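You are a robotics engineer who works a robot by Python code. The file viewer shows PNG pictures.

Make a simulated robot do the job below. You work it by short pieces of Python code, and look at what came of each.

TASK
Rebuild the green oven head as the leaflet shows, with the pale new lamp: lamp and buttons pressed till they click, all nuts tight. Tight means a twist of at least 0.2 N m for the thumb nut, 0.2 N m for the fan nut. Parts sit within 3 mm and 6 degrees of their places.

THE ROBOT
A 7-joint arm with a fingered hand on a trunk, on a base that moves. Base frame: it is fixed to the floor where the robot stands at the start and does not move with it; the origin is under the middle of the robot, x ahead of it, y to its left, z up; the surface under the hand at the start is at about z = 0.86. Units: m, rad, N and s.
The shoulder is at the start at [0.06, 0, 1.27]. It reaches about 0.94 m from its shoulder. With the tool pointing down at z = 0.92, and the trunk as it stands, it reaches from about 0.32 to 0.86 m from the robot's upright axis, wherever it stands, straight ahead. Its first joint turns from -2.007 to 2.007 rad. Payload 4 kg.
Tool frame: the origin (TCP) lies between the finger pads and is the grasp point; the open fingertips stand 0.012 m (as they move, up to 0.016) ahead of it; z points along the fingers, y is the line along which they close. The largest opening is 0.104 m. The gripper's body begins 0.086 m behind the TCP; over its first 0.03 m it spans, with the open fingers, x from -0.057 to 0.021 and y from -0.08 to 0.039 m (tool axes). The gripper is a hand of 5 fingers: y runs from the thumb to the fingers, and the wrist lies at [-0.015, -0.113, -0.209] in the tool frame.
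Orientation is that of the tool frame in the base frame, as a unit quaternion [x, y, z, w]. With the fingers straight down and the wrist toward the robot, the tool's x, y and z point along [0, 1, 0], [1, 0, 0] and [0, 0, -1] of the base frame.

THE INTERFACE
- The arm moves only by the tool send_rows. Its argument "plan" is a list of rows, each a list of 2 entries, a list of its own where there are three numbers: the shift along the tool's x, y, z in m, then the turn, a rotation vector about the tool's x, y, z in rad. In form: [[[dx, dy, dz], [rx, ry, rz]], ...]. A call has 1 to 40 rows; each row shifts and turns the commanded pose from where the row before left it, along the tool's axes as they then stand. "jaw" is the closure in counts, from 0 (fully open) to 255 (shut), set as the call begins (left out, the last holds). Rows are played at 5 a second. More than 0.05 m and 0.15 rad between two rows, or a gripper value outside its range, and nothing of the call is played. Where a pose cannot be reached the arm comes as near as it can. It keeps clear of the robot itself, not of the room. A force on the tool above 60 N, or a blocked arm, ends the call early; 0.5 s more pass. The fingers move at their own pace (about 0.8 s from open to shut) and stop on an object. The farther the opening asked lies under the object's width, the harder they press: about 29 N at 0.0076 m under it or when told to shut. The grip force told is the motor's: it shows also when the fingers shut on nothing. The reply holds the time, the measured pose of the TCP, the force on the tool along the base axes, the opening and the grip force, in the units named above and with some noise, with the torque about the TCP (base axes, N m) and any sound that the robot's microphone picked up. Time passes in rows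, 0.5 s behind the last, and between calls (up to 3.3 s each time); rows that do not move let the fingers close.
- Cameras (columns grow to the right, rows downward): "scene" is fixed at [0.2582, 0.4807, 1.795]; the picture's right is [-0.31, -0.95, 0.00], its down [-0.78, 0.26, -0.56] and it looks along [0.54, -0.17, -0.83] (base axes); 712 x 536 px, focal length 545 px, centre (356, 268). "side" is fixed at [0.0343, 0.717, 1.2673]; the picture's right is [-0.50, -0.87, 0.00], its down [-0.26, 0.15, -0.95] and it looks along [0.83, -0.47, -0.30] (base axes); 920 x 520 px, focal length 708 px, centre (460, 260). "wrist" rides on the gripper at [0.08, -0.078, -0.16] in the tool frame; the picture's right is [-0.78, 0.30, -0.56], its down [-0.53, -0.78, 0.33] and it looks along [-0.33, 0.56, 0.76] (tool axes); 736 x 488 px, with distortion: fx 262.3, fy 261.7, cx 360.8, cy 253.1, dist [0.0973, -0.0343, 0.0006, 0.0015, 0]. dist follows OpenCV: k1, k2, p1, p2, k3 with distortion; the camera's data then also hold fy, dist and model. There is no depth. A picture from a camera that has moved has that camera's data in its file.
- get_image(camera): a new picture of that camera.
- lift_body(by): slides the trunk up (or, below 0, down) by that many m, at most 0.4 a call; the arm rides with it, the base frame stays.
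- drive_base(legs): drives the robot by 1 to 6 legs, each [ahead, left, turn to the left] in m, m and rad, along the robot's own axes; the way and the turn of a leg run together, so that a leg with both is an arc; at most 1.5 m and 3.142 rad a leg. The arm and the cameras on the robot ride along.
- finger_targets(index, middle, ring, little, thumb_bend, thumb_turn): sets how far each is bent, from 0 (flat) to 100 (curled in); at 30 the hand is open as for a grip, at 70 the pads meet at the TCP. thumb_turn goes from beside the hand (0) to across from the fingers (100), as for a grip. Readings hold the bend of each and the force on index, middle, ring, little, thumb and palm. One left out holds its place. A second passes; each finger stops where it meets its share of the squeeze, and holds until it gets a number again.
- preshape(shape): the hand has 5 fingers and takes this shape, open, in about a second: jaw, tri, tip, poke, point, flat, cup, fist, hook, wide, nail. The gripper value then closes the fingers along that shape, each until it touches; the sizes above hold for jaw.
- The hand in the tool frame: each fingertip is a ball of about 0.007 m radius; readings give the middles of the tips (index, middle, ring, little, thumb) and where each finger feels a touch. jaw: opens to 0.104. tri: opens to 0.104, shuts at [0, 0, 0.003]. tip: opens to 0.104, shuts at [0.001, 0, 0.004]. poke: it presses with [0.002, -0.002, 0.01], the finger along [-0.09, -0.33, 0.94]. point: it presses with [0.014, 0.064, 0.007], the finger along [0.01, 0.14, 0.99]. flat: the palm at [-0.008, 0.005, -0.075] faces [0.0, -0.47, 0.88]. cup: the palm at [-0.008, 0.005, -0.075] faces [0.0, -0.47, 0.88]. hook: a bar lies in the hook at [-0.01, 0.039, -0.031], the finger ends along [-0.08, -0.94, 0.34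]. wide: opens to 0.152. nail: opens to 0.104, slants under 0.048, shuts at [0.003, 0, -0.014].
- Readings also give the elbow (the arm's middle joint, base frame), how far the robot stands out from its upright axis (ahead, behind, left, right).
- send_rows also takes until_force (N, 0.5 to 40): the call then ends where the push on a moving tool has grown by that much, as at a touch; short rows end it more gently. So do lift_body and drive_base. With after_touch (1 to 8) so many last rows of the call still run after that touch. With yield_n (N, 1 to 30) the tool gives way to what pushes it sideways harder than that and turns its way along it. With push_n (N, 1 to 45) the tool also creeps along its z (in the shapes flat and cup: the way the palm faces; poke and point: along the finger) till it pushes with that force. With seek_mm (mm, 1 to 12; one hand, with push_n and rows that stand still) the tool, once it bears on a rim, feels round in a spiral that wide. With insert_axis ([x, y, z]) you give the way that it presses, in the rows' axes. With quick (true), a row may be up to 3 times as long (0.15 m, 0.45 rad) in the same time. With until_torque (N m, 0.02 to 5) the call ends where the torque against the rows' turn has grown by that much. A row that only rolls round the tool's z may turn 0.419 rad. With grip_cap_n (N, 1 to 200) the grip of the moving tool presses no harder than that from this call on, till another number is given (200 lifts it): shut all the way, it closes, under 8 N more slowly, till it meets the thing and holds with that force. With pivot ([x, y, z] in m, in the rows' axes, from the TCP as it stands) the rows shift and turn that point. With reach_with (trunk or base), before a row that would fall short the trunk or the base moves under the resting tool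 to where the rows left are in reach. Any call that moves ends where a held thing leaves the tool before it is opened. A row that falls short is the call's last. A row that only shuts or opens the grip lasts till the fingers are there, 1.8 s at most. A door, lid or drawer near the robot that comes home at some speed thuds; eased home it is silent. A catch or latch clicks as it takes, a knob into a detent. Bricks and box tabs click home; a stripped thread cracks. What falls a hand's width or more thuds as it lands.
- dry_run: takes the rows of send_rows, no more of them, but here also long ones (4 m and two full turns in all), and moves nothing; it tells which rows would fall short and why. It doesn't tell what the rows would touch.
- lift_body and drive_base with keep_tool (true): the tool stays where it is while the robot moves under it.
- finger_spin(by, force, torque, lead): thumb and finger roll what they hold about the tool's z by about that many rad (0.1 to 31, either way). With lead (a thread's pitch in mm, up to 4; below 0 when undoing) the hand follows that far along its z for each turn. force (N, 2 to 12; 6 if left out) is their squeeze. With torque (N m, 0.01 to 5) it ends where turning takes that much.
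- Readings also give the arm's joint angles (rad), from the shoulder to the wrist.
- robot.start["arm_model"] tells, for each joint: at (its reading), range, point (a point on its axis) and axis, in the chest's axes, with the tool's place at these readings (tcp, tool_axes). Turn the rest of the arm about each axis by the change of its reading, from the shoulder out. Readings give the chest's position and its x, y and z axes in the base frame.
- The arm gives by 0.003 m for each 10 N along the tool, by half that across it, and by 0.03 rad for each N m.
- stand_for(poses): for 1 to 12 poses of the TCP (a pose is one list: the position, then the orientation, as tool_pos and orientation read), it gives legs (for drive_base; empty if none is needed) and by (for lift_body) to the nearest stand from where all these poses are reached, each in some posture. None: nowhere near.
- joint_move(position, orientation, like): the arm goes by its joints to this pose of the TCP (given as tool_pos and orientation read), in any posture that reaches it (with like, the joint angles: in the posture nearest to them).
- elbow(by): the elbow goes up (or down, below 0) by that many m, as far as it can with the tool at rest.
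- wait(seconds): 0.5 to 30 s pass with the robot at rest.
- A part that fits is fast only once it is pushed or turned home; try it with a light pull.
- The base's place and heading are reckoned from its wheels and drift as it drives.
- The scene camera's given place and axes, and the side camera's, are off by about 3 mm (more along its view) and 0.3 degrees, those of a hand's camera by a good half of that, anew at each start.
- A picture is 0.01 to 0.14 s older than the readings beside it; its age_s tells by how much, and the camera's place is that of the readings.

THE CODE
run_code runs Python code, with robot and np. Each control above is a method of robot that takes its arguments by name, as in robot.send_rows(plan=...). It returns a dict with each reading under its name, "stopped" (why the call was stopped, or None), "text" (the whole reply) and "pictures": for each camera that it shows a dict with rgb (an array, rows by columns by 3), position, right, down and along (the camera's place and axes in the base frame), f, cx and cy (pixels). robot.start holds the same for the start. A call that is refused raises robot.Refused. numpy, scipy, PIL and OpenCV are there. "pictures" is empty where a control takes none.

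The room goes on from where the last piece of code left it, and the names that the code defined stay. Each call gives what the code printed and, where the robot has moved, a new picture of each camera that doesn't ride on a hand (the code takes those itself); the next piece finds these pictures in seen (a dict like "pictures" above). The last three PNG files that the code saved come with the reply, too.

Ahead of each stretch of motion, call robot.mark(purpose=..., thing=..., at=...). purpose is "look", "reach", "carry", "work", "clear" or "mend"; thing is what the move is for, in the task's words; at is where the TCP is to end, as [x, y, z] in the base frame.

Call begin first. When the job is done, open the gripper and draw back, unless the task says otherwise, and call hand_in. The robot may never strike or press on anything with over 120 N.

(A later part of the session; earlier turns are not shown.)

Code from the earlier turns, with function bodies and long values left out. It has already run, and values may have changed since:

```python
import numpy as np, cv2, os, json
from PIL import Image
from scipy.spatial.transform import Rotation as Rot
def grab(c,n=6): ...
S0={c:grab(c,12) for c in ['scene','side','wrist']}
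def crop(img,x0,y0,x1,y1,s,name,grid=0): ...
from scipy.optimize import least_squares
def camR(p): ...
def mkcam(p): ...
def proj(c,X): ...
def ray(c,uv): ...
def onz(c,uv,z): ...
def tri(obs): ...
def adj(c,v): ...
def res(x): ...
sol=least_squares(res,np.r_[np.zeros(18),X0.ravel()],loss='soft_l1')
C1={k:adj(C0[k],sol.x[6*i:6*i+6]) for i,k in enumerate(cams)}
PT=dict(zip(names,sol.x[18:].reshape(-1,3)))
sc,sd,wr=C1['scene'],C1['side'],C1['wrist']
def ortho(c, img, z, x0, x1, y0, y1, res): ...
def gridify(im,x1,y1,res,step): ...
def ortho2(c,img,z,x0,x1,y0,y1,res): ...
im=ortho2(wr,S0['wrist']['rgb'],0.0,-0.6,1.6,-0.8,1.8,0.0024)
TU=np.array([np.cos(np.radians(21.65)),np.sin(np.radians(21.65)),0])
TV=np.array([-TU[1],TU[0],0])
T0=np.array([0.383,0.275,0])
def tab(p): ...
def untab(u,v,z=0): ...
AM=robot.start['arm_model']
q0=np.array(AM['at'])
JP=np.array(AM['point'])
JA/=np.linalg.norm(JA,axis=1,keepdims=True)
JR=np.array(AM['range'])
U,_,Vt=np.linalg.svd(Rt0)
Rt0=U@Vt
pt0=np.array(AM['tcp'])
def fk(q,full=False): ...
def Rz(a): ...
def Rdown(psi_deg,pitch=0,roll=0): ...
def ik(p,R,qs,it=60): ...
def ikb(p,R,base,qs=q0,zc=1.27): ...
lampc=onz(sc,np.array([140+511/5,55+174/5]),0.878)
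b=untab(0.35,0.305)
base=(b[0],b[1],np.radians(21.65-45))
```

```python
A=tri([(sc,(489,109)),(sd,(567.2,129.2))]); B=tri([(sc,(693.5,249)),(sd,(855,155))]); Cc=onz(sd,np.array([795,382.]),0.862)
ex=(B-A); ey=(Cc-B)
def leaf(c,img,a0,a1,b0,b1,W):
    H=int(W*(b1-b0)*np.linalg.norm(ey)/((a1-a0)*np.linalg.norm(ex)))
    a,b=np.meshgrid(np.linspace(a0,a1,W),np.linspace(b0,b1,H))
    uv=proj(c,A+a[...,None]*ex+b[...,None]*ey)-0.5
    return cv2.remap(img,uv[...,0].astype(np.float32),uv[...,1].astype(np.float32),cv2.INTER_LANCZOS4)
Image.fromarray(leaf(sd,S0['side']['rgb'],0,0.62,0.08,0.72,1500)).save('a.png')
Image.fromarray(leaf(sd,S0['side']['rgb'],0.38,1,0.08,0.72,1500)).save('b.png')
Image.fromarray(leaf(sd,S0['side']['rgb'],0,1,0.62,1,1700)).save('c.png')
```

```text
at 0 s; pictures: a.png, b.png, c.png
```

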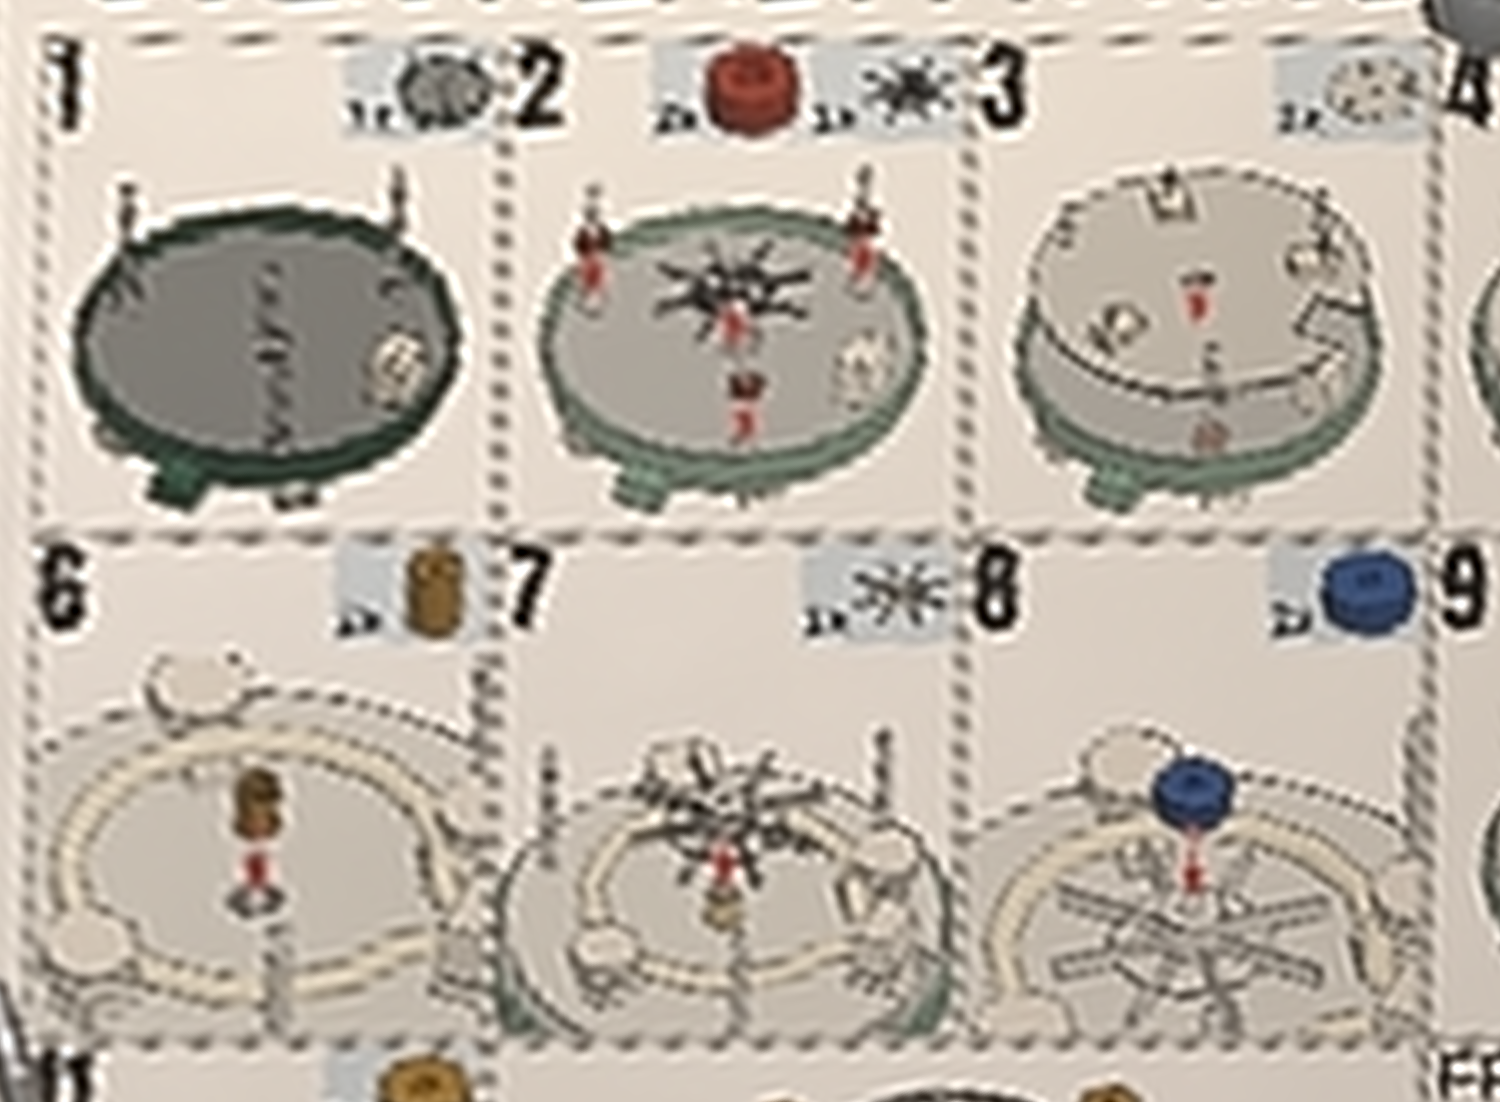

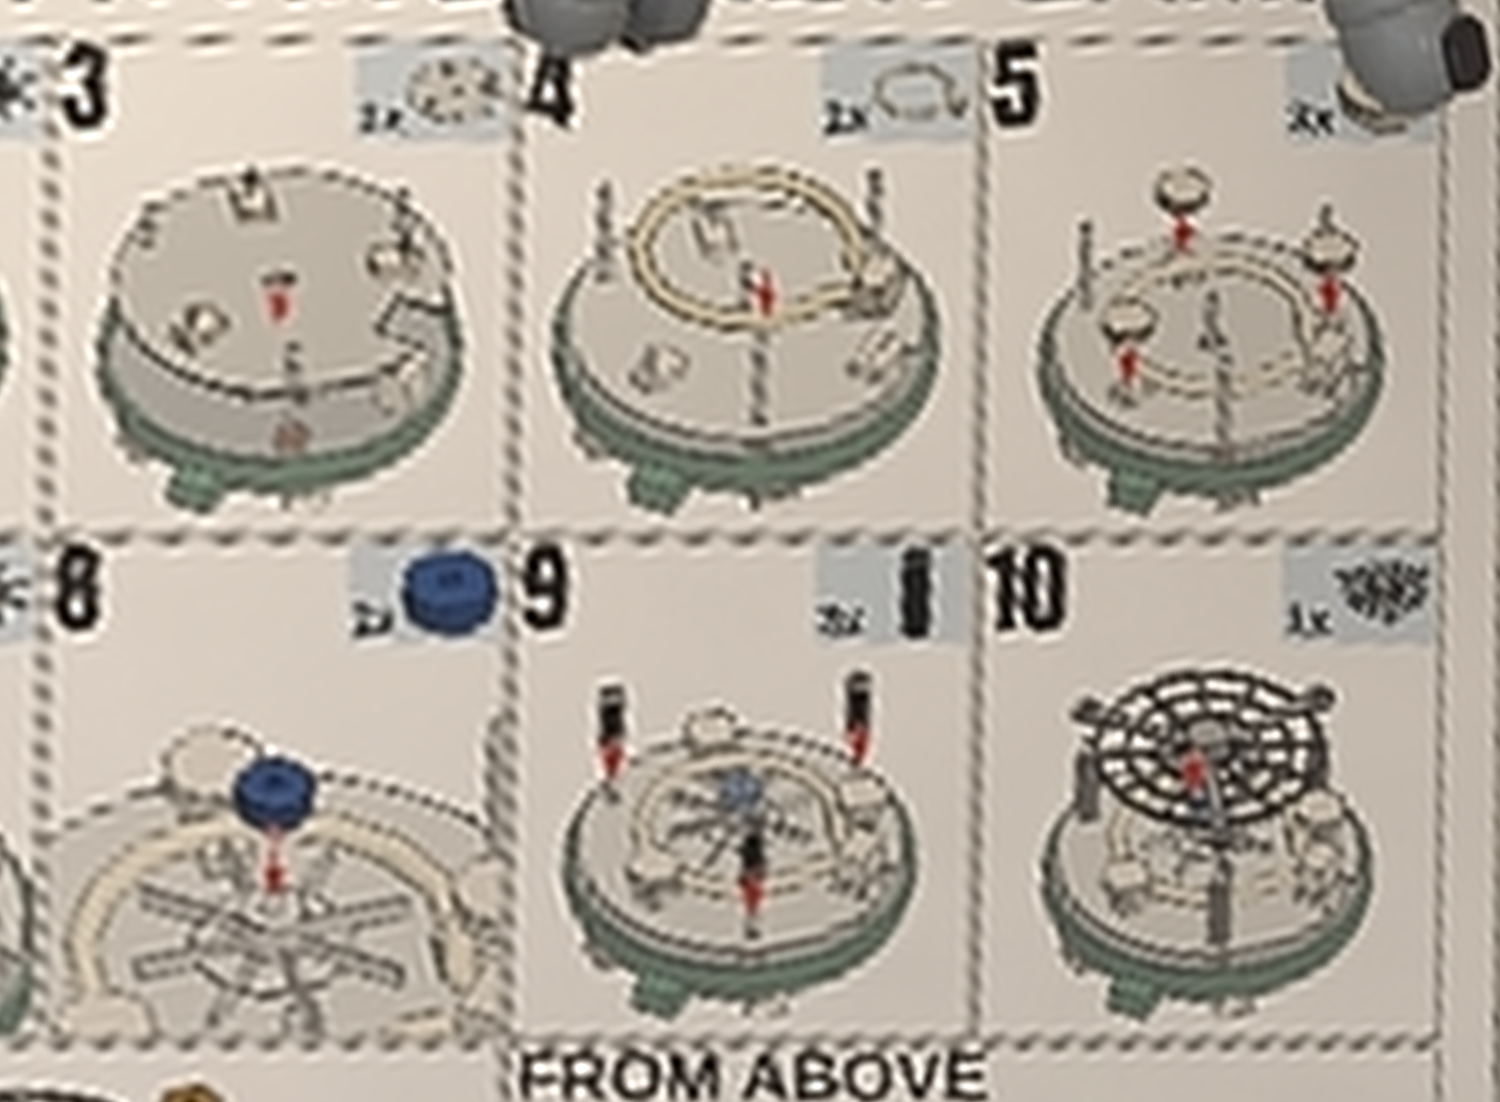

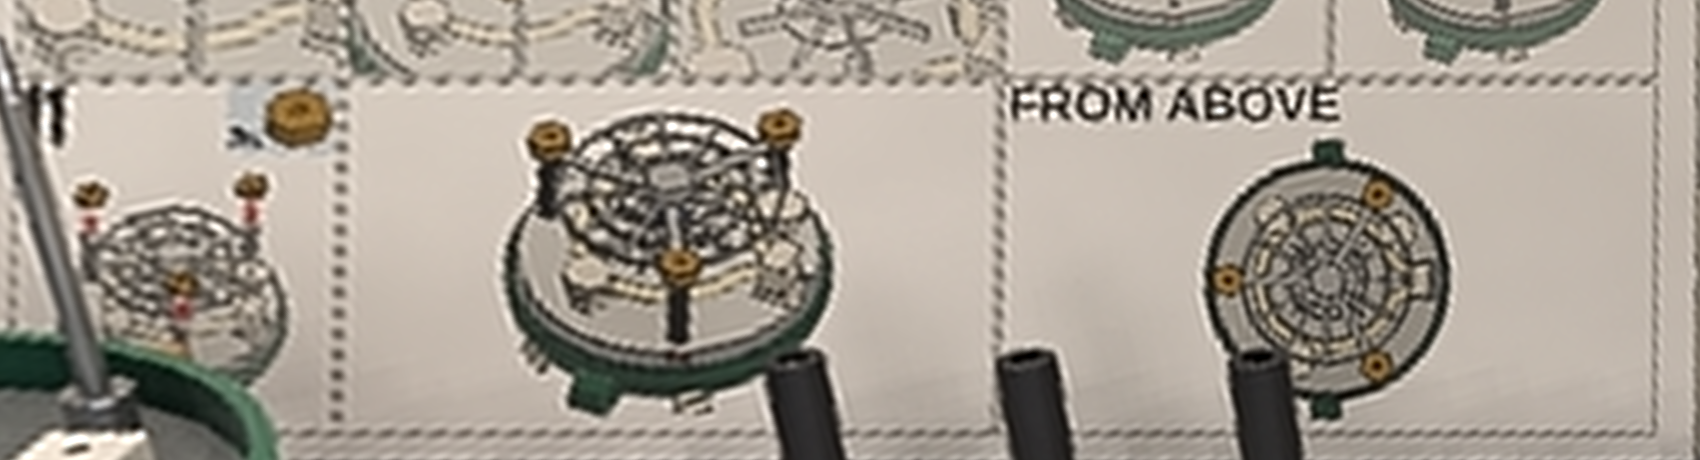

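```python
LAST=dict(robot.start)
def st(r,full=False):
    global LAST
    if 'tool_pos' in r: LAST=r
    if full: print(r['text'])
    else: print('t=%.1f'%r['time'],'tab',tab(r['tool_pos']),'F',r.get('ft_force'),'T',r.get('wrist_torque'),'w',r.get('grip_width'),r.get('finger_force'),'stop:',r['stopped'])
    return r
def leg(a,b):
    th=b[2]-a[2]; d=Rz(a[2])[:2,:2].T@(np.array(b[:2])-np.array(a[:2]))
    V=np.eye(2) if abs(th)<1e-6 else np.array([[np.sin(th),-(1-np.cos(th))],[1-np.cos(th),np.sin(th)]])/th
    s=np.linalg.solve(V,d); return [float(s[0]),float(s[1]),float(th)]
H=np.radians(21.65-62)
w0=(0,0,0); w1=(*untab(-0.12,0.35)[:2],H); w2=(*untab(0.20,0.325)[:2],H)
legs=[leg(w0,w1),leg(w1,w2)]; print(legs,w2)
tcp_end=np.array([w2[0],w2[1],0])+Rz(H)@np.array([0.4645,0.1242,1.1528])
robot.mark(purpose='reach',thing='red spacer (stand at the long side of the table)',at=[float(x) for x in tcp_end])
r=st(robot.drive_base(legs=legs),True)
W1=grab('wrist',6); print({k:v for k,v in W1.items() if k not in('rgb','f32')})
crop(W1,0,0,736,488,2,'a.png')
```

```text
[[-0.05938589752253414, 0.5829839772567553, -0.704240353179712], [0.17230458991295824, 0.2708064406452094, 0.0]] (np.float64(0.4489868429998991), np.float64(0.6508599959438444), np.float64(-0.704240353179712))
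time: 5.5
tool_pos: [0.8819, 0.4512, 1.1529]
orientation: [0.904, 0.427, 0.0, 0.0]
ft_force: [0.5, -0.1, 1.2]
wrist_torque: [0.0, 0.01, -0.01]
grip_width: 0.1036
finger_force: 0.0
shape: jaw
bend: [30.0, 30.0, 30.0, 30.0, 30.0, 97.0]
finger forces: [0.1, 0.1, 0.0, 0.1, 0.0, 0.0]
fingertips: [[0.0056, 0.0572, 0.003], [-0.011, 0.0585, 0.0039], [-0.0285, 0.0586, -0.0003], [-0.0433, 0.0575, -0.0191], [0.0005, -0.0583, 0.0021]]
joint angles: [-0.539, 0.192, -0.194, 2.182, -0.843, 0.239, 1.133]
elbow: [0.5541, 0.5983, 1.616]
trunk travel left (down, up): [-0.85, 0.14]
robot x, y, heading: [0.4469, 0.6511, -0.69]
stands out: [0.541, 0.276, 0.276, 0.276]
chest position: [0.4457, 0.6504, 1.2693]
chest axes: [[0.7709, -0.6369, -0.001], [0.6369, 0.7709, -0.0012], [0.0016, 0.0003, 1.0]]
{'position': array([0.874 , 0.5632, 1.3137]), 'right': array([-0.2641, -0.7866,  0.5582]), 'down': array([-0.9405,  0.082 , -0.3296]), 'along': array([ 0.2135, -0.6121, -0.7615]), 'f': 262.3, 'cx': 360.8, 'cy': 253.1, 'fy': 261.7, 'dist': array([ 0.0973, -0.0343,  0.0006,  0.0015,  0.    ]), 'model': 'radial', 'age_s': 0.098}
at 6 s; pictures: scene, side, a.png
```

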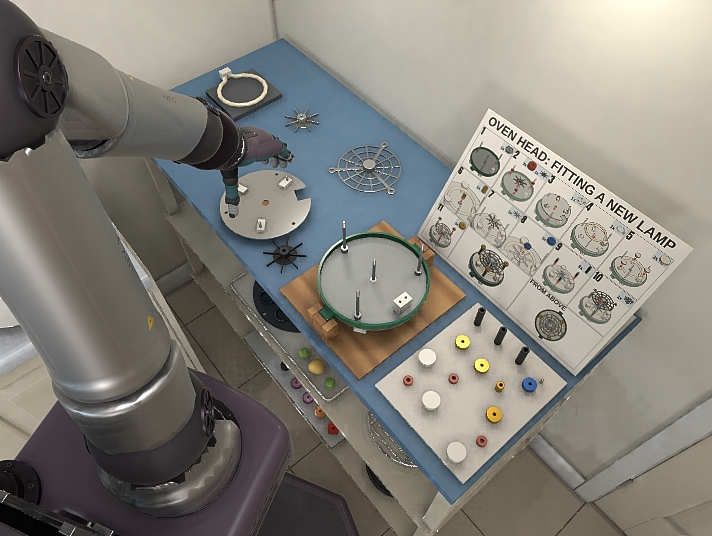

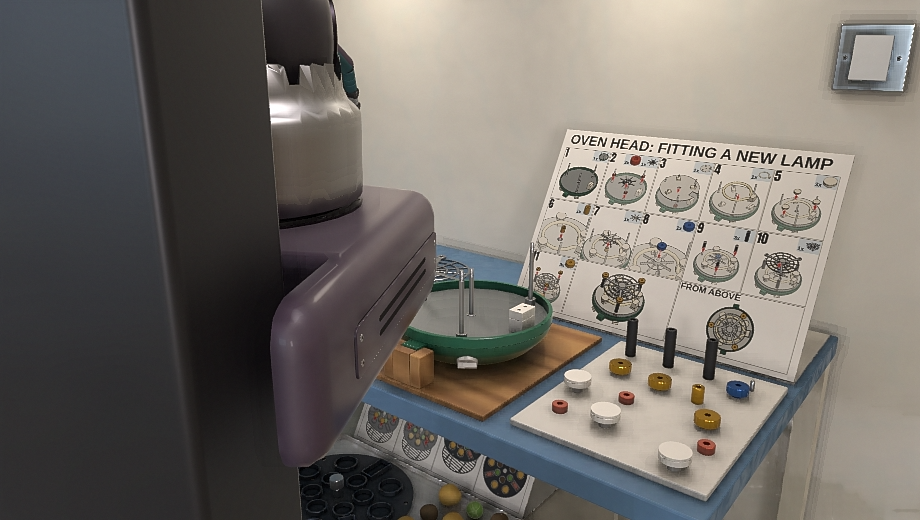

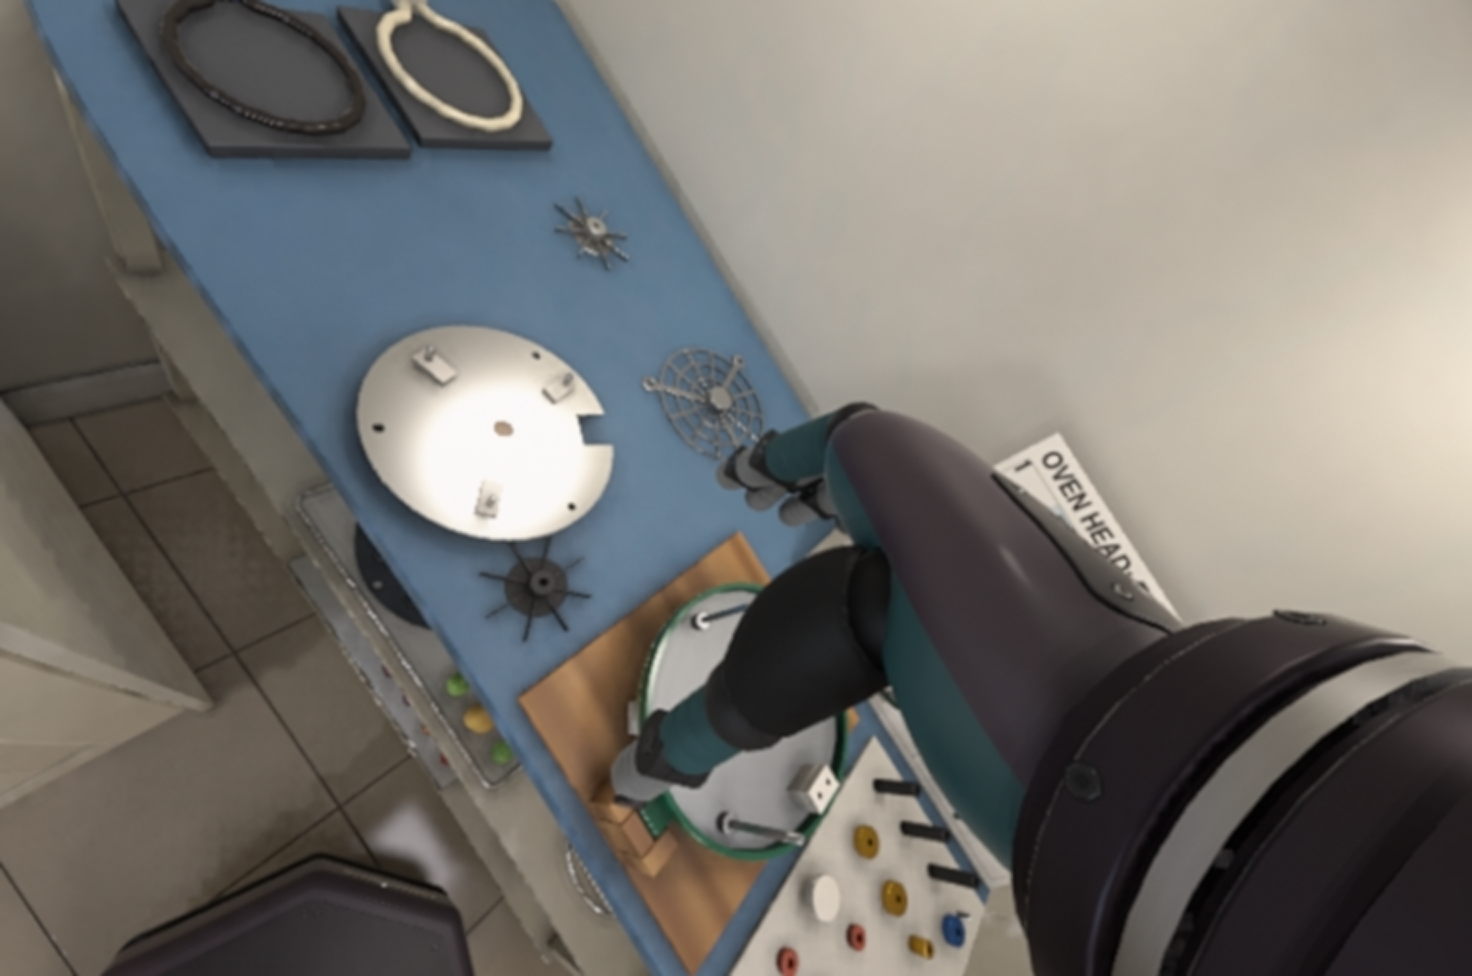

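```python
def gray(p):
    im=p['f32'] if 'f32' in p else p['rgb'].astype(np.float32)
    return im@np.array([0.3,0.55,0.15],np.float32)
def spot(p,uv,rad=3.0,dark=True,search=0,chan=None):
    g=gray(p) if chan is None else (p['f32'] if 'f32' in p else p['rgb'].astype(np.float32))@np.array(chan,np.float32)
    if not dark: g=-g
    uv=np.array(uv,float)
    if search:
        d=cv2.GaussianBlur(g,(0,0),rad*0.45)-cv2.GaussianBlur(g,(0,0),rad*0.9)
        x0,y0=int(uv[0])-search,int(uv[1])-search; x0=max(x0,0); y0=max(y0,0)
        w=d[y0:y0+2*search+1,x0:x0+2*search+1]; j,i=np.unravel_index(np.argmin(w),w.shape); uv=np.array([x0+i+.5,y0+j+.5])
    for it in range(6):
        xs=np.arange(-rad,rad+1e-6,0.2); X,Y=np.meshgrid(xs,xs); m=np.hypot(X,Y)<=rad
        v=cv2.remap(g,(X+uv[0]-.5).astype(np.float32),(Y+uv[1]-.5).astype(np.float32),cv2.INTER_CUBIC)
        ring=m&(np.hypot(X,Y)>0.8*rad); lo=v[m].min(); hi=np.percentile(v[ring],40)
        w=np.clip(lo+0.65*(hi-lo)-v,0,0.4*(hi-lo)+1e-6)*m
        uv=uv+np.array([(w*X).sum(),(w*Y).sum()])/(w.sum()+1e-9)
    return uv
ob={'p1':(378,428),'p2':(571,507),'p3':(536,355),'pc':(503,428),'bfan':(543,582),'h1':(819,796),'h2':(828,780),'nut1':(868,842),'nut2':(896,898),'red1':(789,962),'red2':(858,937),'blue':(955,931)}
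ob1={n:spot(W1,np.array(v)/2,6.5 if n=='pc' else 3,search=1) for n,v in ob.items()}
ob1['b1']=np.array([520,693])/2; ob1['g1']=np.array([649,384])/2; ob1['g2']=np.array([739,360])/2; ob1['gtop']=np.array([720,399])/2; ob1['sfan']=np.array([596,226])/2
cw=adj(mkcam(W1),sol.x[12:18]*[1,1,1,0,0,0])
def odo(c,v,piv):
    c=dict(c); R=Rz(v[2]); piv=np.array([piv[0],piv[1],0]); c['t']=R@(c['t']-piv)+piv+np.array([v[0],v[1],0]); c['R']=R@c['R']; return c
piv=LAST['robot x, y, heading']
f=lambda v: np.concatenate([proj(odo(cw,v,piv),PT[n])-uv for n,uv in ob1.items()])
s=least_squares(f,np.zeros(3),loss='soft_l1',f_scale=0.4); print(s.x); print(dict(zip(ob1,np.round(f(s.x).reshape(-1,2),1).tolist())))
true=np.array(piv)+s.x; print('true',tab([true[0],true[1],0]),np.degrees(true[2])-21.65)
# shelf edges
print([tab(onz(odo(cw,s.x,piv),np.array(p)/2,z)) for p,z in [((290,566),0.2),((440,786),0.2),((290,500),0.55),((490,787),0.55),((108,262),0.55),((165,400),0.2),((208,705),0)]])
print(tab(tri([(odo(cw,s.x,piv),np.array([290,566])/2),(sc,(246,335))])),tab(tri([(odo(cw,s.x,piv),np.array([440,786])/2),(sc,(333,449))])),tab(tri([(odo(cw,s.x,piv),np.array([490,787])/2),(sc,(325,403))])))
```

```text
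[-0.0082  0.0003 -0.0017]
{'p1': [-0.2, -0.3], 'p2': [0.0, -0.2], 'p3': [-0.2, -0.4], 'pc': [-0.1, -0.6], 'bfan': [-0.2, -0.6], 'h1': [0.4, 0.1], 'h2': [0.4, -0.0], 'nut1': [0.4, -0.0], 'nut2': [0.6, 0.4], 'red1': [0.4, 0.1], 'red2': [0.6, 0.2], 'blue': [0.4, 0.2], 'b1': [-0.5, 2.3], 'g1': [0.3, -0.1], 'g2': [-0.3, -0.1], 'gtop': [0.5, -0.6], 'sfan': [0.2, -1.1]}
true [0.1906 0.3293 0.    ] -61.281453669411924
[array([ 0.8269, -0.0041,  0.2   ]), array([ 0.3864, -0.0051,  0.2   ]), array([ 0.8126, -0.0093,  0.55  ]), array([ 0.4007, -0.0139,  0.55  ]), array([1.1329, 0.0029, 0.55  ]), array([1.1489, 0.0038, 0.2   ]), array([0.7113, 0.1728, 0.    ])]
[ 0.8304 -0.0101  0.1815] [ 0.3725 -0.0143  0.1102] [ 0.3854 -0.0207  0.472 ]
at 6 s; pictures: none, as the robot has not moved
```

```python
w3=(*untab(0.385,0.298)[:2],true[2])
lg=leg(true,w3); print(lg)
tcp_end=np.array([w3[0],w3[1],0])+Rz(w3[2])@np.array([0.4645,0.1242,1.1528])
robot.mark(purpose='reach',thing='red spacer (stand at the long side of the table)',at=[float(x) for x in tcp_end])
r=st(robot.drive_base(legs=[lg]),True)
W2=grab('wrist',8); R2=r
crop(W2,0,0,736,488,2,'a.png')
```

```text
[0.12086987916182586, 0.15544497112056738, 0.0]
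time: 7.5
tool_pos: [1.0712, 0.4925, 1.153]
orientation: [0.905, 0.425, -0.001, 0.0]
ft_force: [0.4, -0.4, -0.2]
wrist_torque: [-0.03, 0.0, 0.0]
grip_width: 0.1036
finger_force: 0.1
shape: jaw
bend: [30.0, 30.0, 30.0, 30.0, 30.0, 97.0]
finger forces: [0.0, 0.0, 0.0, 0.0, 0.1, 0.0]
fingertips: [[0.0056, 0.0572, 0.003], [-0.011, 0.0585, 0.0039], [-0.0285, 0.0586, -0.0003], [-0.0433, 0.0575, -0.0191], [0.0005, -0.0583, 0.0021]]
joint angles: [-0.539, 0.194, -0.194, 2.18, -0.843, 0.239, 1.131]
elbow: [0.7455, 0.6447, 1.6117]
trunk travel left (down, up): [-0.85, 0.14]
robot x, y, heading: [0.6339, 0.6924, -0.696]
stands out: [0.541, 0.276, 0.276, 0.276]
chest position: [0.636, 0.6924, 1.2697]
chest axes: [[0.7705, -0.6374, -0.0011], [0.6374, 0.7705, -0.0013], [0.0016, 0.0003, 1.0]]
at 8 s; pictures: scene, side, a.png
```

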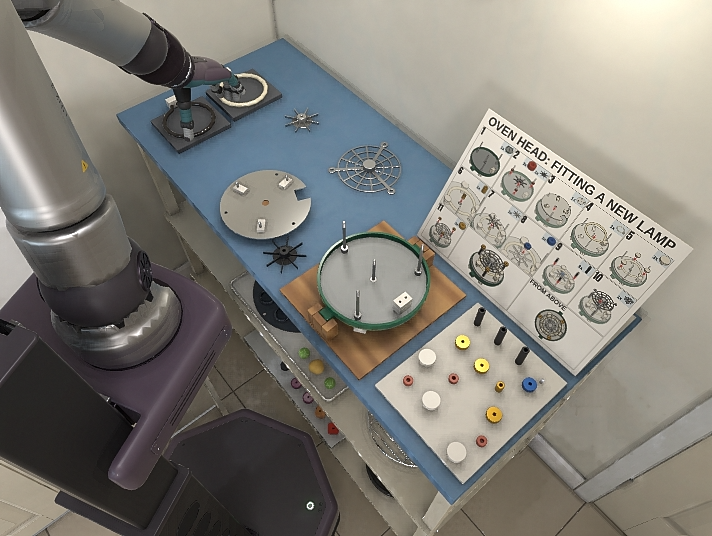

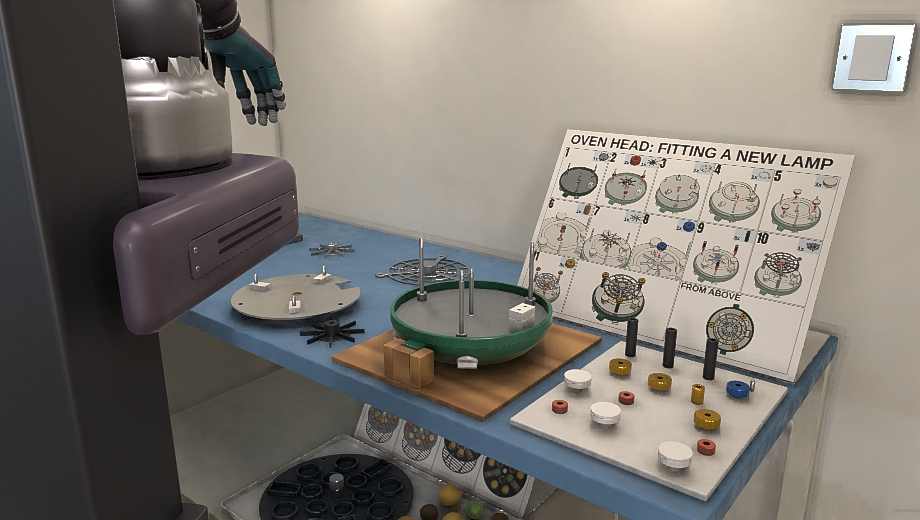

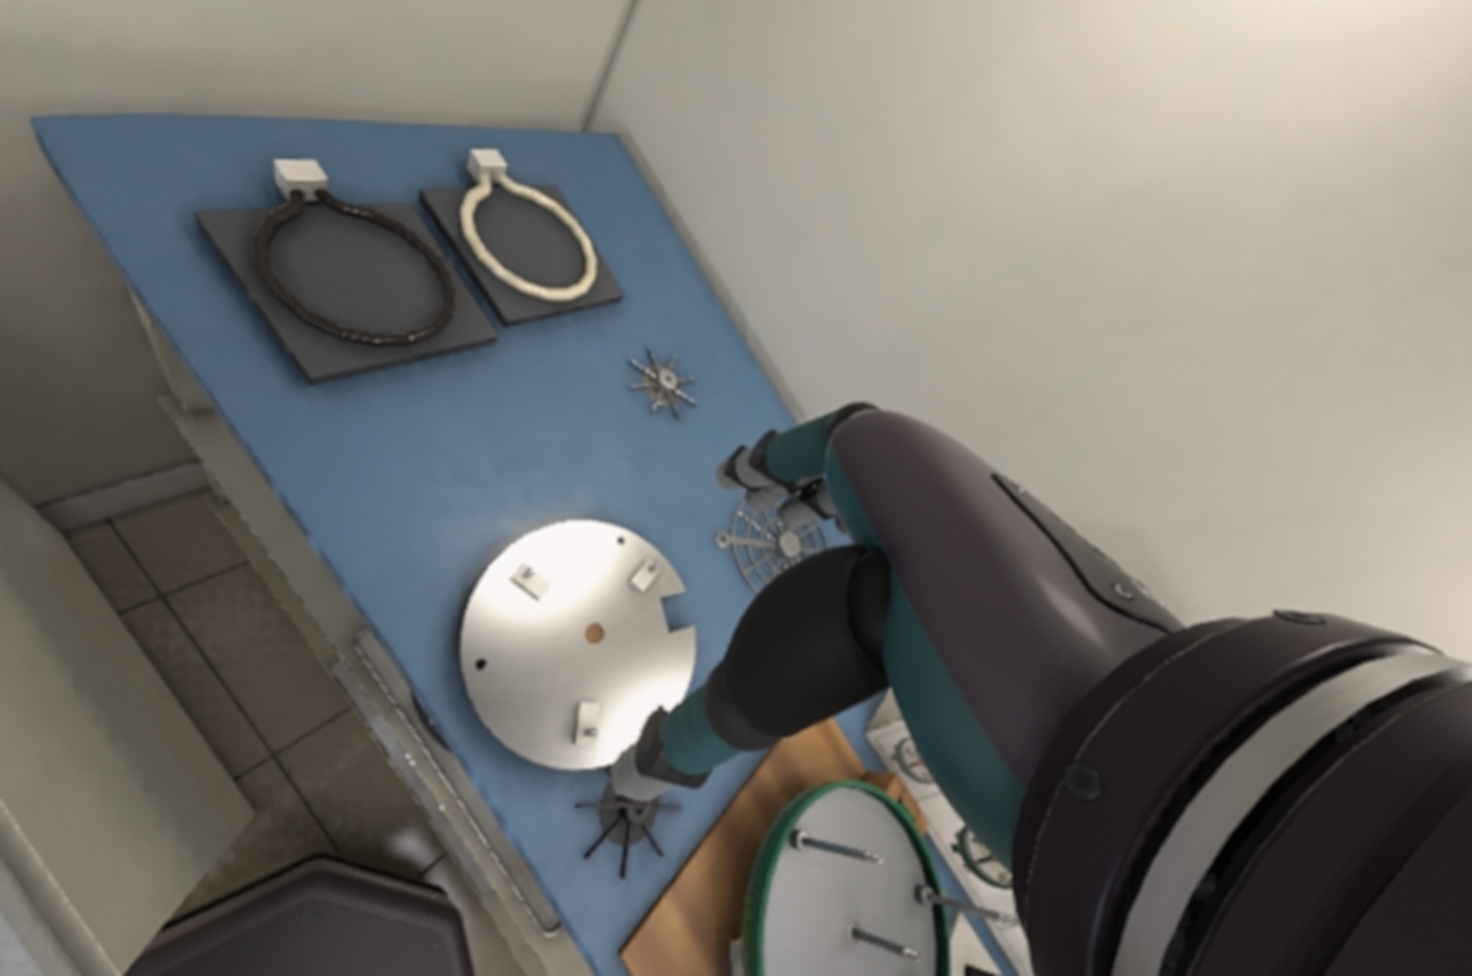

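```python
ps=[robot.get_image(camera='wrist')['pictures']['wrist'] for i in range(6)]
for p in ps: print(p['position'],p['right'],p['along'],p['age_s'])
print(np.std([p['rgb'].astype(float) for p in ps],axis=0).mean())
print(type(R2['tool_pos']),R2['tool_pos'],R2['orientation'])
def tcT(r,p):
    Rt=Rot.from_quat(r['orientation']).as_matrix(); return Rt.T@camR(p),Rt.T@(np.array(p['position'])-np.array(r['tool_pos']))
print(tcT(R2,W2)); print(tcT(robot.start,S0['wrist']))
ob={'p1':(481,664),'p3':(621,540),'pc':(594,633)}
ob2={n:spot(W2,np.array(v)/2,6.5 if n=='pc' else 3,search=1) for n,v in ob.items()}
for n,v in {'g1':(722,540),'gtop':(791,544),'sfan':(668,379),'b1':(622,952),'shaft':(917,954),'sA':(883,860),'pad1':(311,376),'pad2':(197,213),'pad3':(622,293)}.items(): ob2[n]=np.array(v)/2
cw=adj(mkcam(W2),sol.x[12:18]*[1,1,1,0,0,0]); piv=LAST['robot x, y, heading']
f=lambda v: np.concatenate([proj(odo(cw,v,piv),PT[n])-uv for n,uv in ob2.items()])
s=least_squares(f,np.zeros(3),loss='soft_l1',f_scale=0.4); print(s.x); print(dict(zip(ob2,np.round(f(s.x).reshape(-1,2),1).tolist())))
true=np.array(piv)+s.x; print('true',tab([true[0],true[1],0]),np.degrees(true[2])-21.65)
ODO=(s.x.copy(),np.array(piv))
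```

```text
[1.0628 0.6043 1.3144] [-0.2651 -0.7864  0.5578] [ 0.2136 -0.6121 -0.7614] 0.07
[1.0628 0.6043 1.3144] [-0.2651 -0.7864  0.5578] [ 0.2136 -0.6121 -0.7614] 0.07
[1.0628 0.6043 1.3144] [-0.2651 -0.7864  0.5578] [ 0.2136 -0.6121 -0.7614] 0.07
[1.0628 0.6043 1.3144] [-0.2651 -0.7864  0.5578] [ 0.2136 -0.6121 -0.7614] 0.07
[1.0628 0.6043 1.3144] [-0.2651 -0.7864  0.5578] [ 0.2136 -0.6121 -0.7614] 0.07
[1.0628 0.6043 1.3144] [-0.2651 -0.7864  0.5578] [ 0.2136 -0.6121 -0.7614] 0.07
2.8069639453146413
<class 'list'> [1.0712, 0.4925, 1.153] [0.905, 0.425, -0.001, 0.0]
(array([[-0.7755, -0.5362, -0.3332],
       [ 0.2977, -0.7761,  0.5559],
       [-0.5567,  0.3319,  0.7615]]), array([ 0.0804, -0.078 , -0.1615]))
(array([[-0.7762, -0.5356, -0.3326],
       [ 0.2972, -0.7761,  0.5562],
       [-0.5561,  0.3329,  0.7616]]), array([ 0.0805, -0.0785, -0.1609]))
[-0.0063  0.0019 -0.0057]
{'p1': [0.1, 0.4], 'p3': [-0.2, -0.5], 'pc': [-0.6, -0.7], 'g1': [0.2, -0.2], 'gtop': [-0.3, -0.6], 'sfan': [-0.4, -1.3], 'b1': [0.0, 0.5], 'shaft': [2.3, 1.1], 'sA': [-1.3, -4.2], 'pad1': [1.7, 2.5], 'pad2': [-0.1, -0.1], 'pad3': [0.6, 1.2]}
true [0.3821 0.2994 0.    ] -61.85277574937774
at 8 s; pictures: none, as the robot has not moved
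```

```python
from scipy.spatial.transform import Slerp
# move all knowledge into the present reckoned frame
v,piv=ODO; Ro=Rz(v[2]); pv=np.array([piv[0],piv[1],0]); sh=np.array([v[0],v[1],0])
def w2o(X): return (np.asarray(X)-pv-sh)@Ro+pv
PT={n:w2o(p) for n,p in PT.items()}
for k in C1: C1[k]=dict(C1[k],t=w2o(C1[k]['t']),R=Ro.T@C1[k]['R'])
sc,sd,wr=C1['scene'],C1['side'],C1['wrist']
T0=w2o(T0); TU=Ro.T@TU; TV=Ro.T@TV; TA=np.degrees(np.arctan2(TU[1],TU[0])); print(TA)
def Rt(psi,pitch=0,roll=0): return Rdown(psi+TA,pitch,roll)
def pose(r=None):
    r=r or LAST; return np.array(r['tool_pos'],float),Rot.from_quat(r['orientation']).as_matrix()
CMD=list(pose())
def mkrows(wps,start=None,vmax=0.045,wmax=0.13,ease=True,minrows=1):
    p0,R0=start or CMD
    P=[np.array(p0)]+[np.array(w[0],float) for w in wps]; Rs=[R0]
    for w in wps: Rs.append(Rs[-1] if w[1] is None else w[1])
    # dense polyline, corners rounded by smoothing
    L=[max(np.linalg.norm(P[i+1]-P[i])/(wps[i][2] if len(wps[i])>2 else vmax),np.linalg.norm(Rot.from_matrix(Rs[i].T@Rs[i+1]).as_rotvec())/wmax,1e-3) for i in range(len(wps))]
    S=np.r_[0,np.cumsum(L)]; tot=S[-1]
    if ease and tot>2:
        n=int(np.ceil(tot+1.0)); w=np.ones(n); w[0]=w[-1]=0.5
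    else: n=max(minrows,int(np.ceil(tot-1e-6))); w=np.ones(n)
    s=np.minimum(np.cumsum(w)/w.sum()*tot,tot)
    sl=Slerp(S,Rot.from_matrix(np.array(Rs)))
    rows=[]; p=np.array(p0); R=R0
    for si in s:
        pn=np.array([np.interp(si,S,[q[k] for q in P]) for k in range(3)]); Rn=sl(si).as_matrix()
        rows.append([[float(x) for x in R.T@(pn-p)],[float(x) for x in Rot.from_matrix(R.T@Rn).as_rotvec()]]); p,R=pn,Rn
    return rows,(p,R)
Z=[[0.,0.,0.],[0.,0.,0.]]
def go(wps,still=0,full=False,**kw):
    global CMD
    mk={k:kw.pop(k) for k in ['vmax','wmax','ease','minrows'] if k in kw}
    rows,end=mkrows(wps,**mk)
    r=robot.send_rows(plan=rows+[Z]*still,**kw); st(r,full)
    p,R=pose(r); e=p-end[0]; er=Rot.from_matrix(R@end[1].T).as_rotvec()
    print('   rows',len(rows),'err mm',np.round(e*1e3,1),'rot',np.round(er,3),'q',r['joint angles'])
    if r['stopped'] or np.linalg.norm(e)>0.004: CMD=[p,R]; print('   CMD reset;',r['text'][:400] if r['stopped'] else '')
    else: CMD=list(end)
    return r
def mark(purpose,thing,at): robot.mark(purpose=purpose,thing=thing,at=[float(x) for x in at])
wp=[(untab(0.45,-0.07,1.11),Rt(-90)),(untab(0.27,-0.09,1.05),Rt(-108))]
rows,_=mkrows(wp); print(robot.dry_run(plan=rows)['text'])
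mark('reach','red spacer',PT['red1'])
r=st(robot.preshape(shape='tri'),True)
r=go(wp,jaw=150,full=True)
W3=grab('wrist',8); R3=r
crop(W3,0,0,736,488,2,'a.png')
```

```text
21.974913208272454
every row is in reach
fingertips at the last pose, as now bent (base frame): [[0.685, 0.231, 1.047], [0.668, 0.229, 1.046], [0.651, 0.228, 1.05], [0.636, 0.229, 1.069], [0.67, 0.347, 1.048]]
time: 8.4
tool_pos: [1.0707, 0.4924, 1.1532]
orientation: [0.905, 0.425, -0.001, 0.0]
ft_force: [0.6, -0.2, 0.1]
wrist_torque: [-0.02, 0.01, 0.01]
grip_width: 0.102
finger_force: 0.1
shape: tri
bend: [31.0, 30.0, 92.0, 92.0, 30.0, 97.0]
finger forces: [0.0, 0.0, 0.1, 0.0, 0.0, 0.1]
fingertips: [[0.0077, 0.058, 0.0035], [-0.009, 0.059, 0.0037], [-0.025, -0.0077, -0.0497], [-0.0363, -0.0103, -0.0561], [0.0005, -0.0583, 0.0021]]
joint angles: [-0.539, 0.192, -0.194, 2.182, -0.843, 0.239, 1.133]
elbow: [0.7414, 0.6475, 1.6144]
trunk travel left (down, up): [-0.85, 0.14]
robot x, y, heading: [0.6341, 0.6925, -0.696]
stands out: [0.54, 0.276, 0.276, 0.276]
chest position: [0.6359, 0.6924, 1.2697]
chest axes: [[0.7705, -0.6374, -0.0009], [0.6374, 0.7705, -0.001], [0.0013, 0.0002, 1.0]]
time: 12.2
tool_pos: [0.674, 0.2892, 1.0515]
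orientation: [0.999, 0.035, 0.002, 0.001]
ft_force: [-0.1, -0.3, 0.4]
wrist_torque: [-0.02, 0.02, 0.01]
grip_width: 0.0434
finger_force: 0.0
shape: tri
bend: [53.0, 54.0, 95.0, 96.0, 52.0, 100.0]
finger forces: [0.0, 0.0, 0.1, 0.0, 0.1, 0.1]
fingertips: [[0.0083, 0.0286, 0.0044], [-0.0096, 0.0289, 0.0041], [-0.0252, -0.0066, -0.0554], [-0.0358, -0.0077, -0.0609], [-0.0007, -0.0294, 0.003]]
joint angles: [1.588, 0.499, 0.644, 2.402, -2.777, 0.33, 2.468]
elbow: [0.5718, 0.5237, 1.5762]
joints allow a turn about the tool's z of: [4.014, -0.524]
trunk travel left (down, up): [-0.85, 0.14]
robot x, y, heading: [0.6341, 0.6925, -0.696]
stands out: [0.338, 0.276, 0.276, 0.344]
chest position: [0.6338, 0.6907, 1.2707]
chest axes: [[0.7705, -0.6374, -0.0004], [0.6374, 0.7705, 0.0003], [0.0001, -0.0005, 1.0]]
   rows 12 err mm [-1.7 -0.1  1.5] rot [-0.002 -0.004  0.001] q [1.588, 0.499, 0.644, 2.402, -2.777, 0.33, 2.468]
at 12 s; pictures: scene, side, a.png
```

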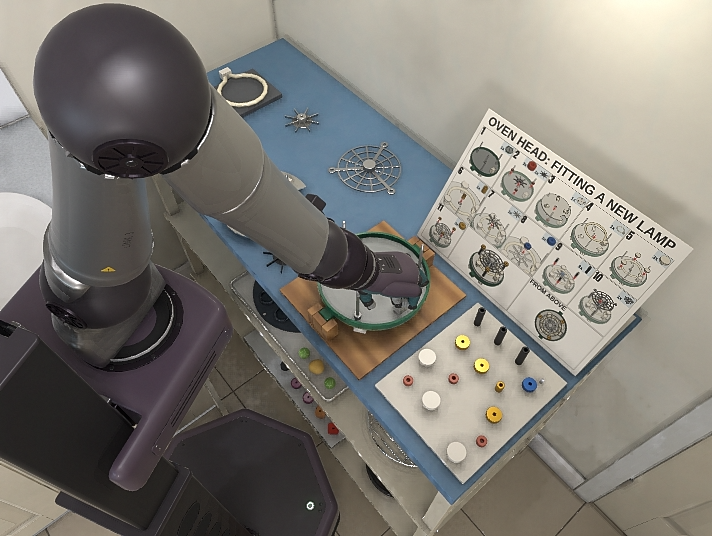

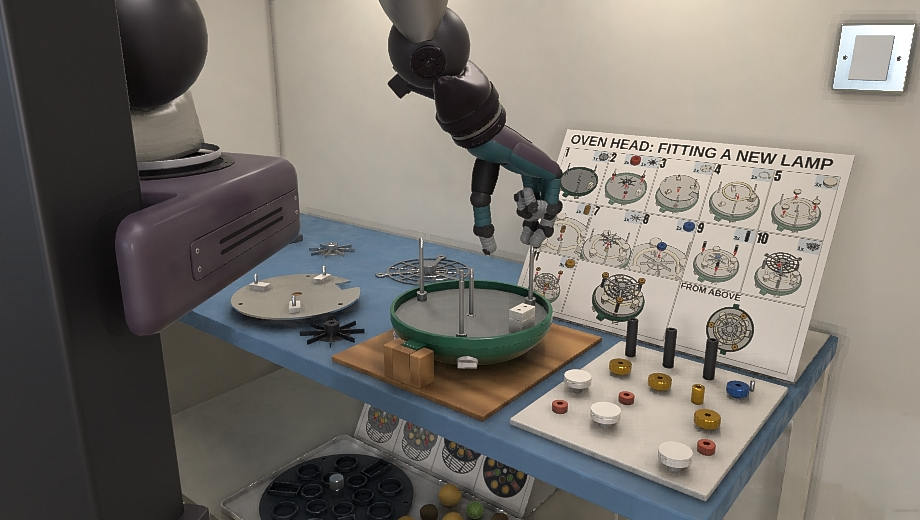

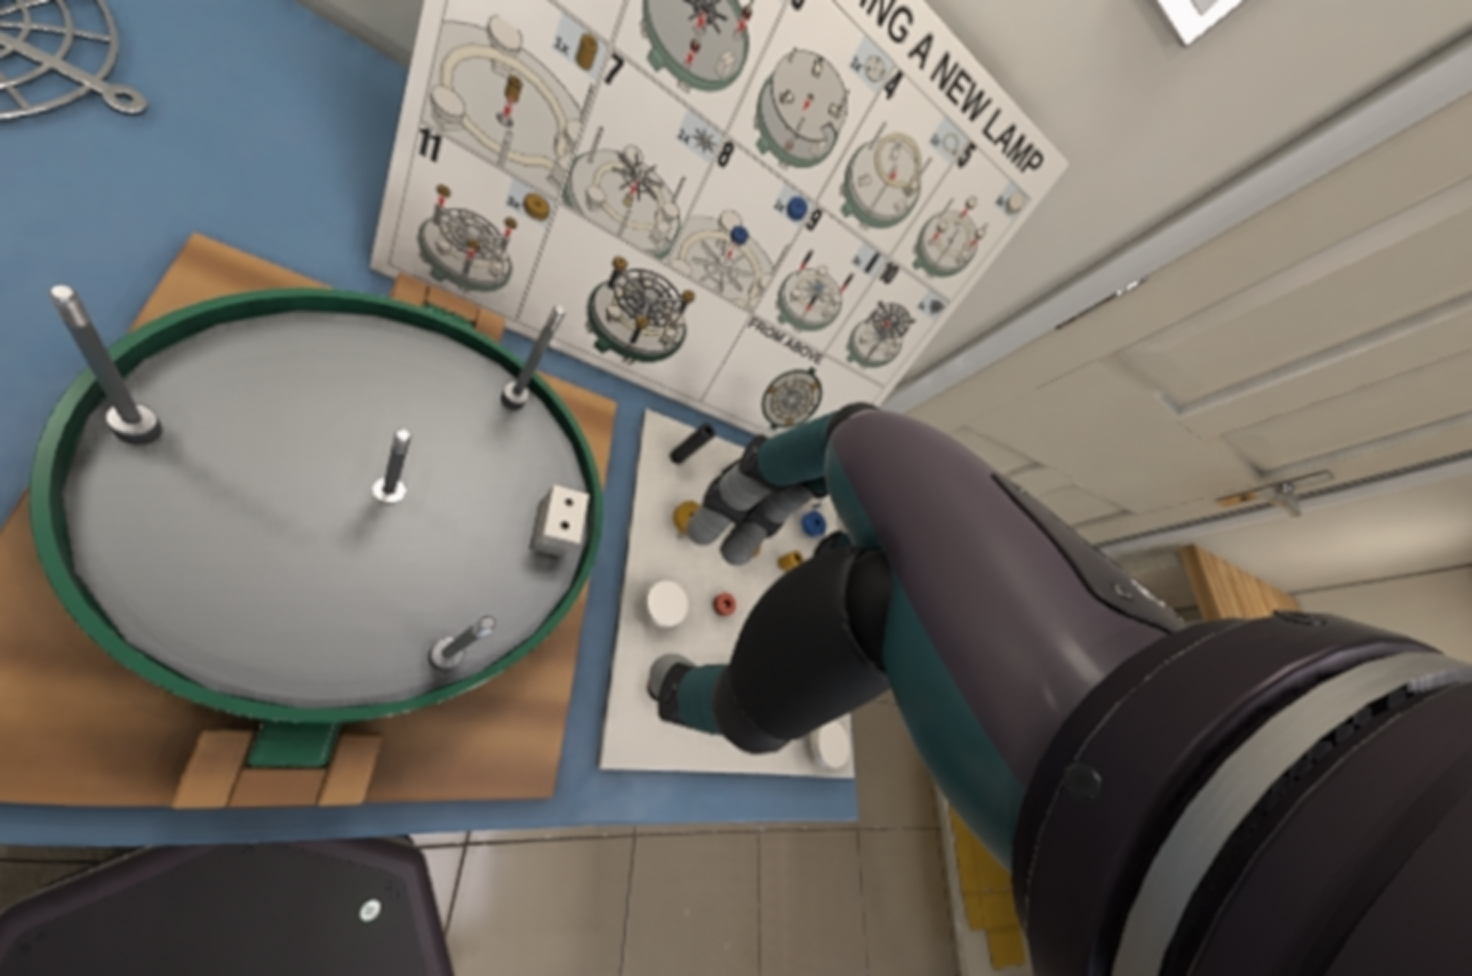

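```python
S3={c:grab(c,6) for c in ['scene','side']}
crop(W3,15,130,235,270,7,'a.png',10)
crop(W3,200,140,430,360,6,'b.png',10)
crop(S3['side'],380,20,600,270,5,'c.png',10)
```

```text
at 12 s; pictures: a.png, b.png, c.png
```

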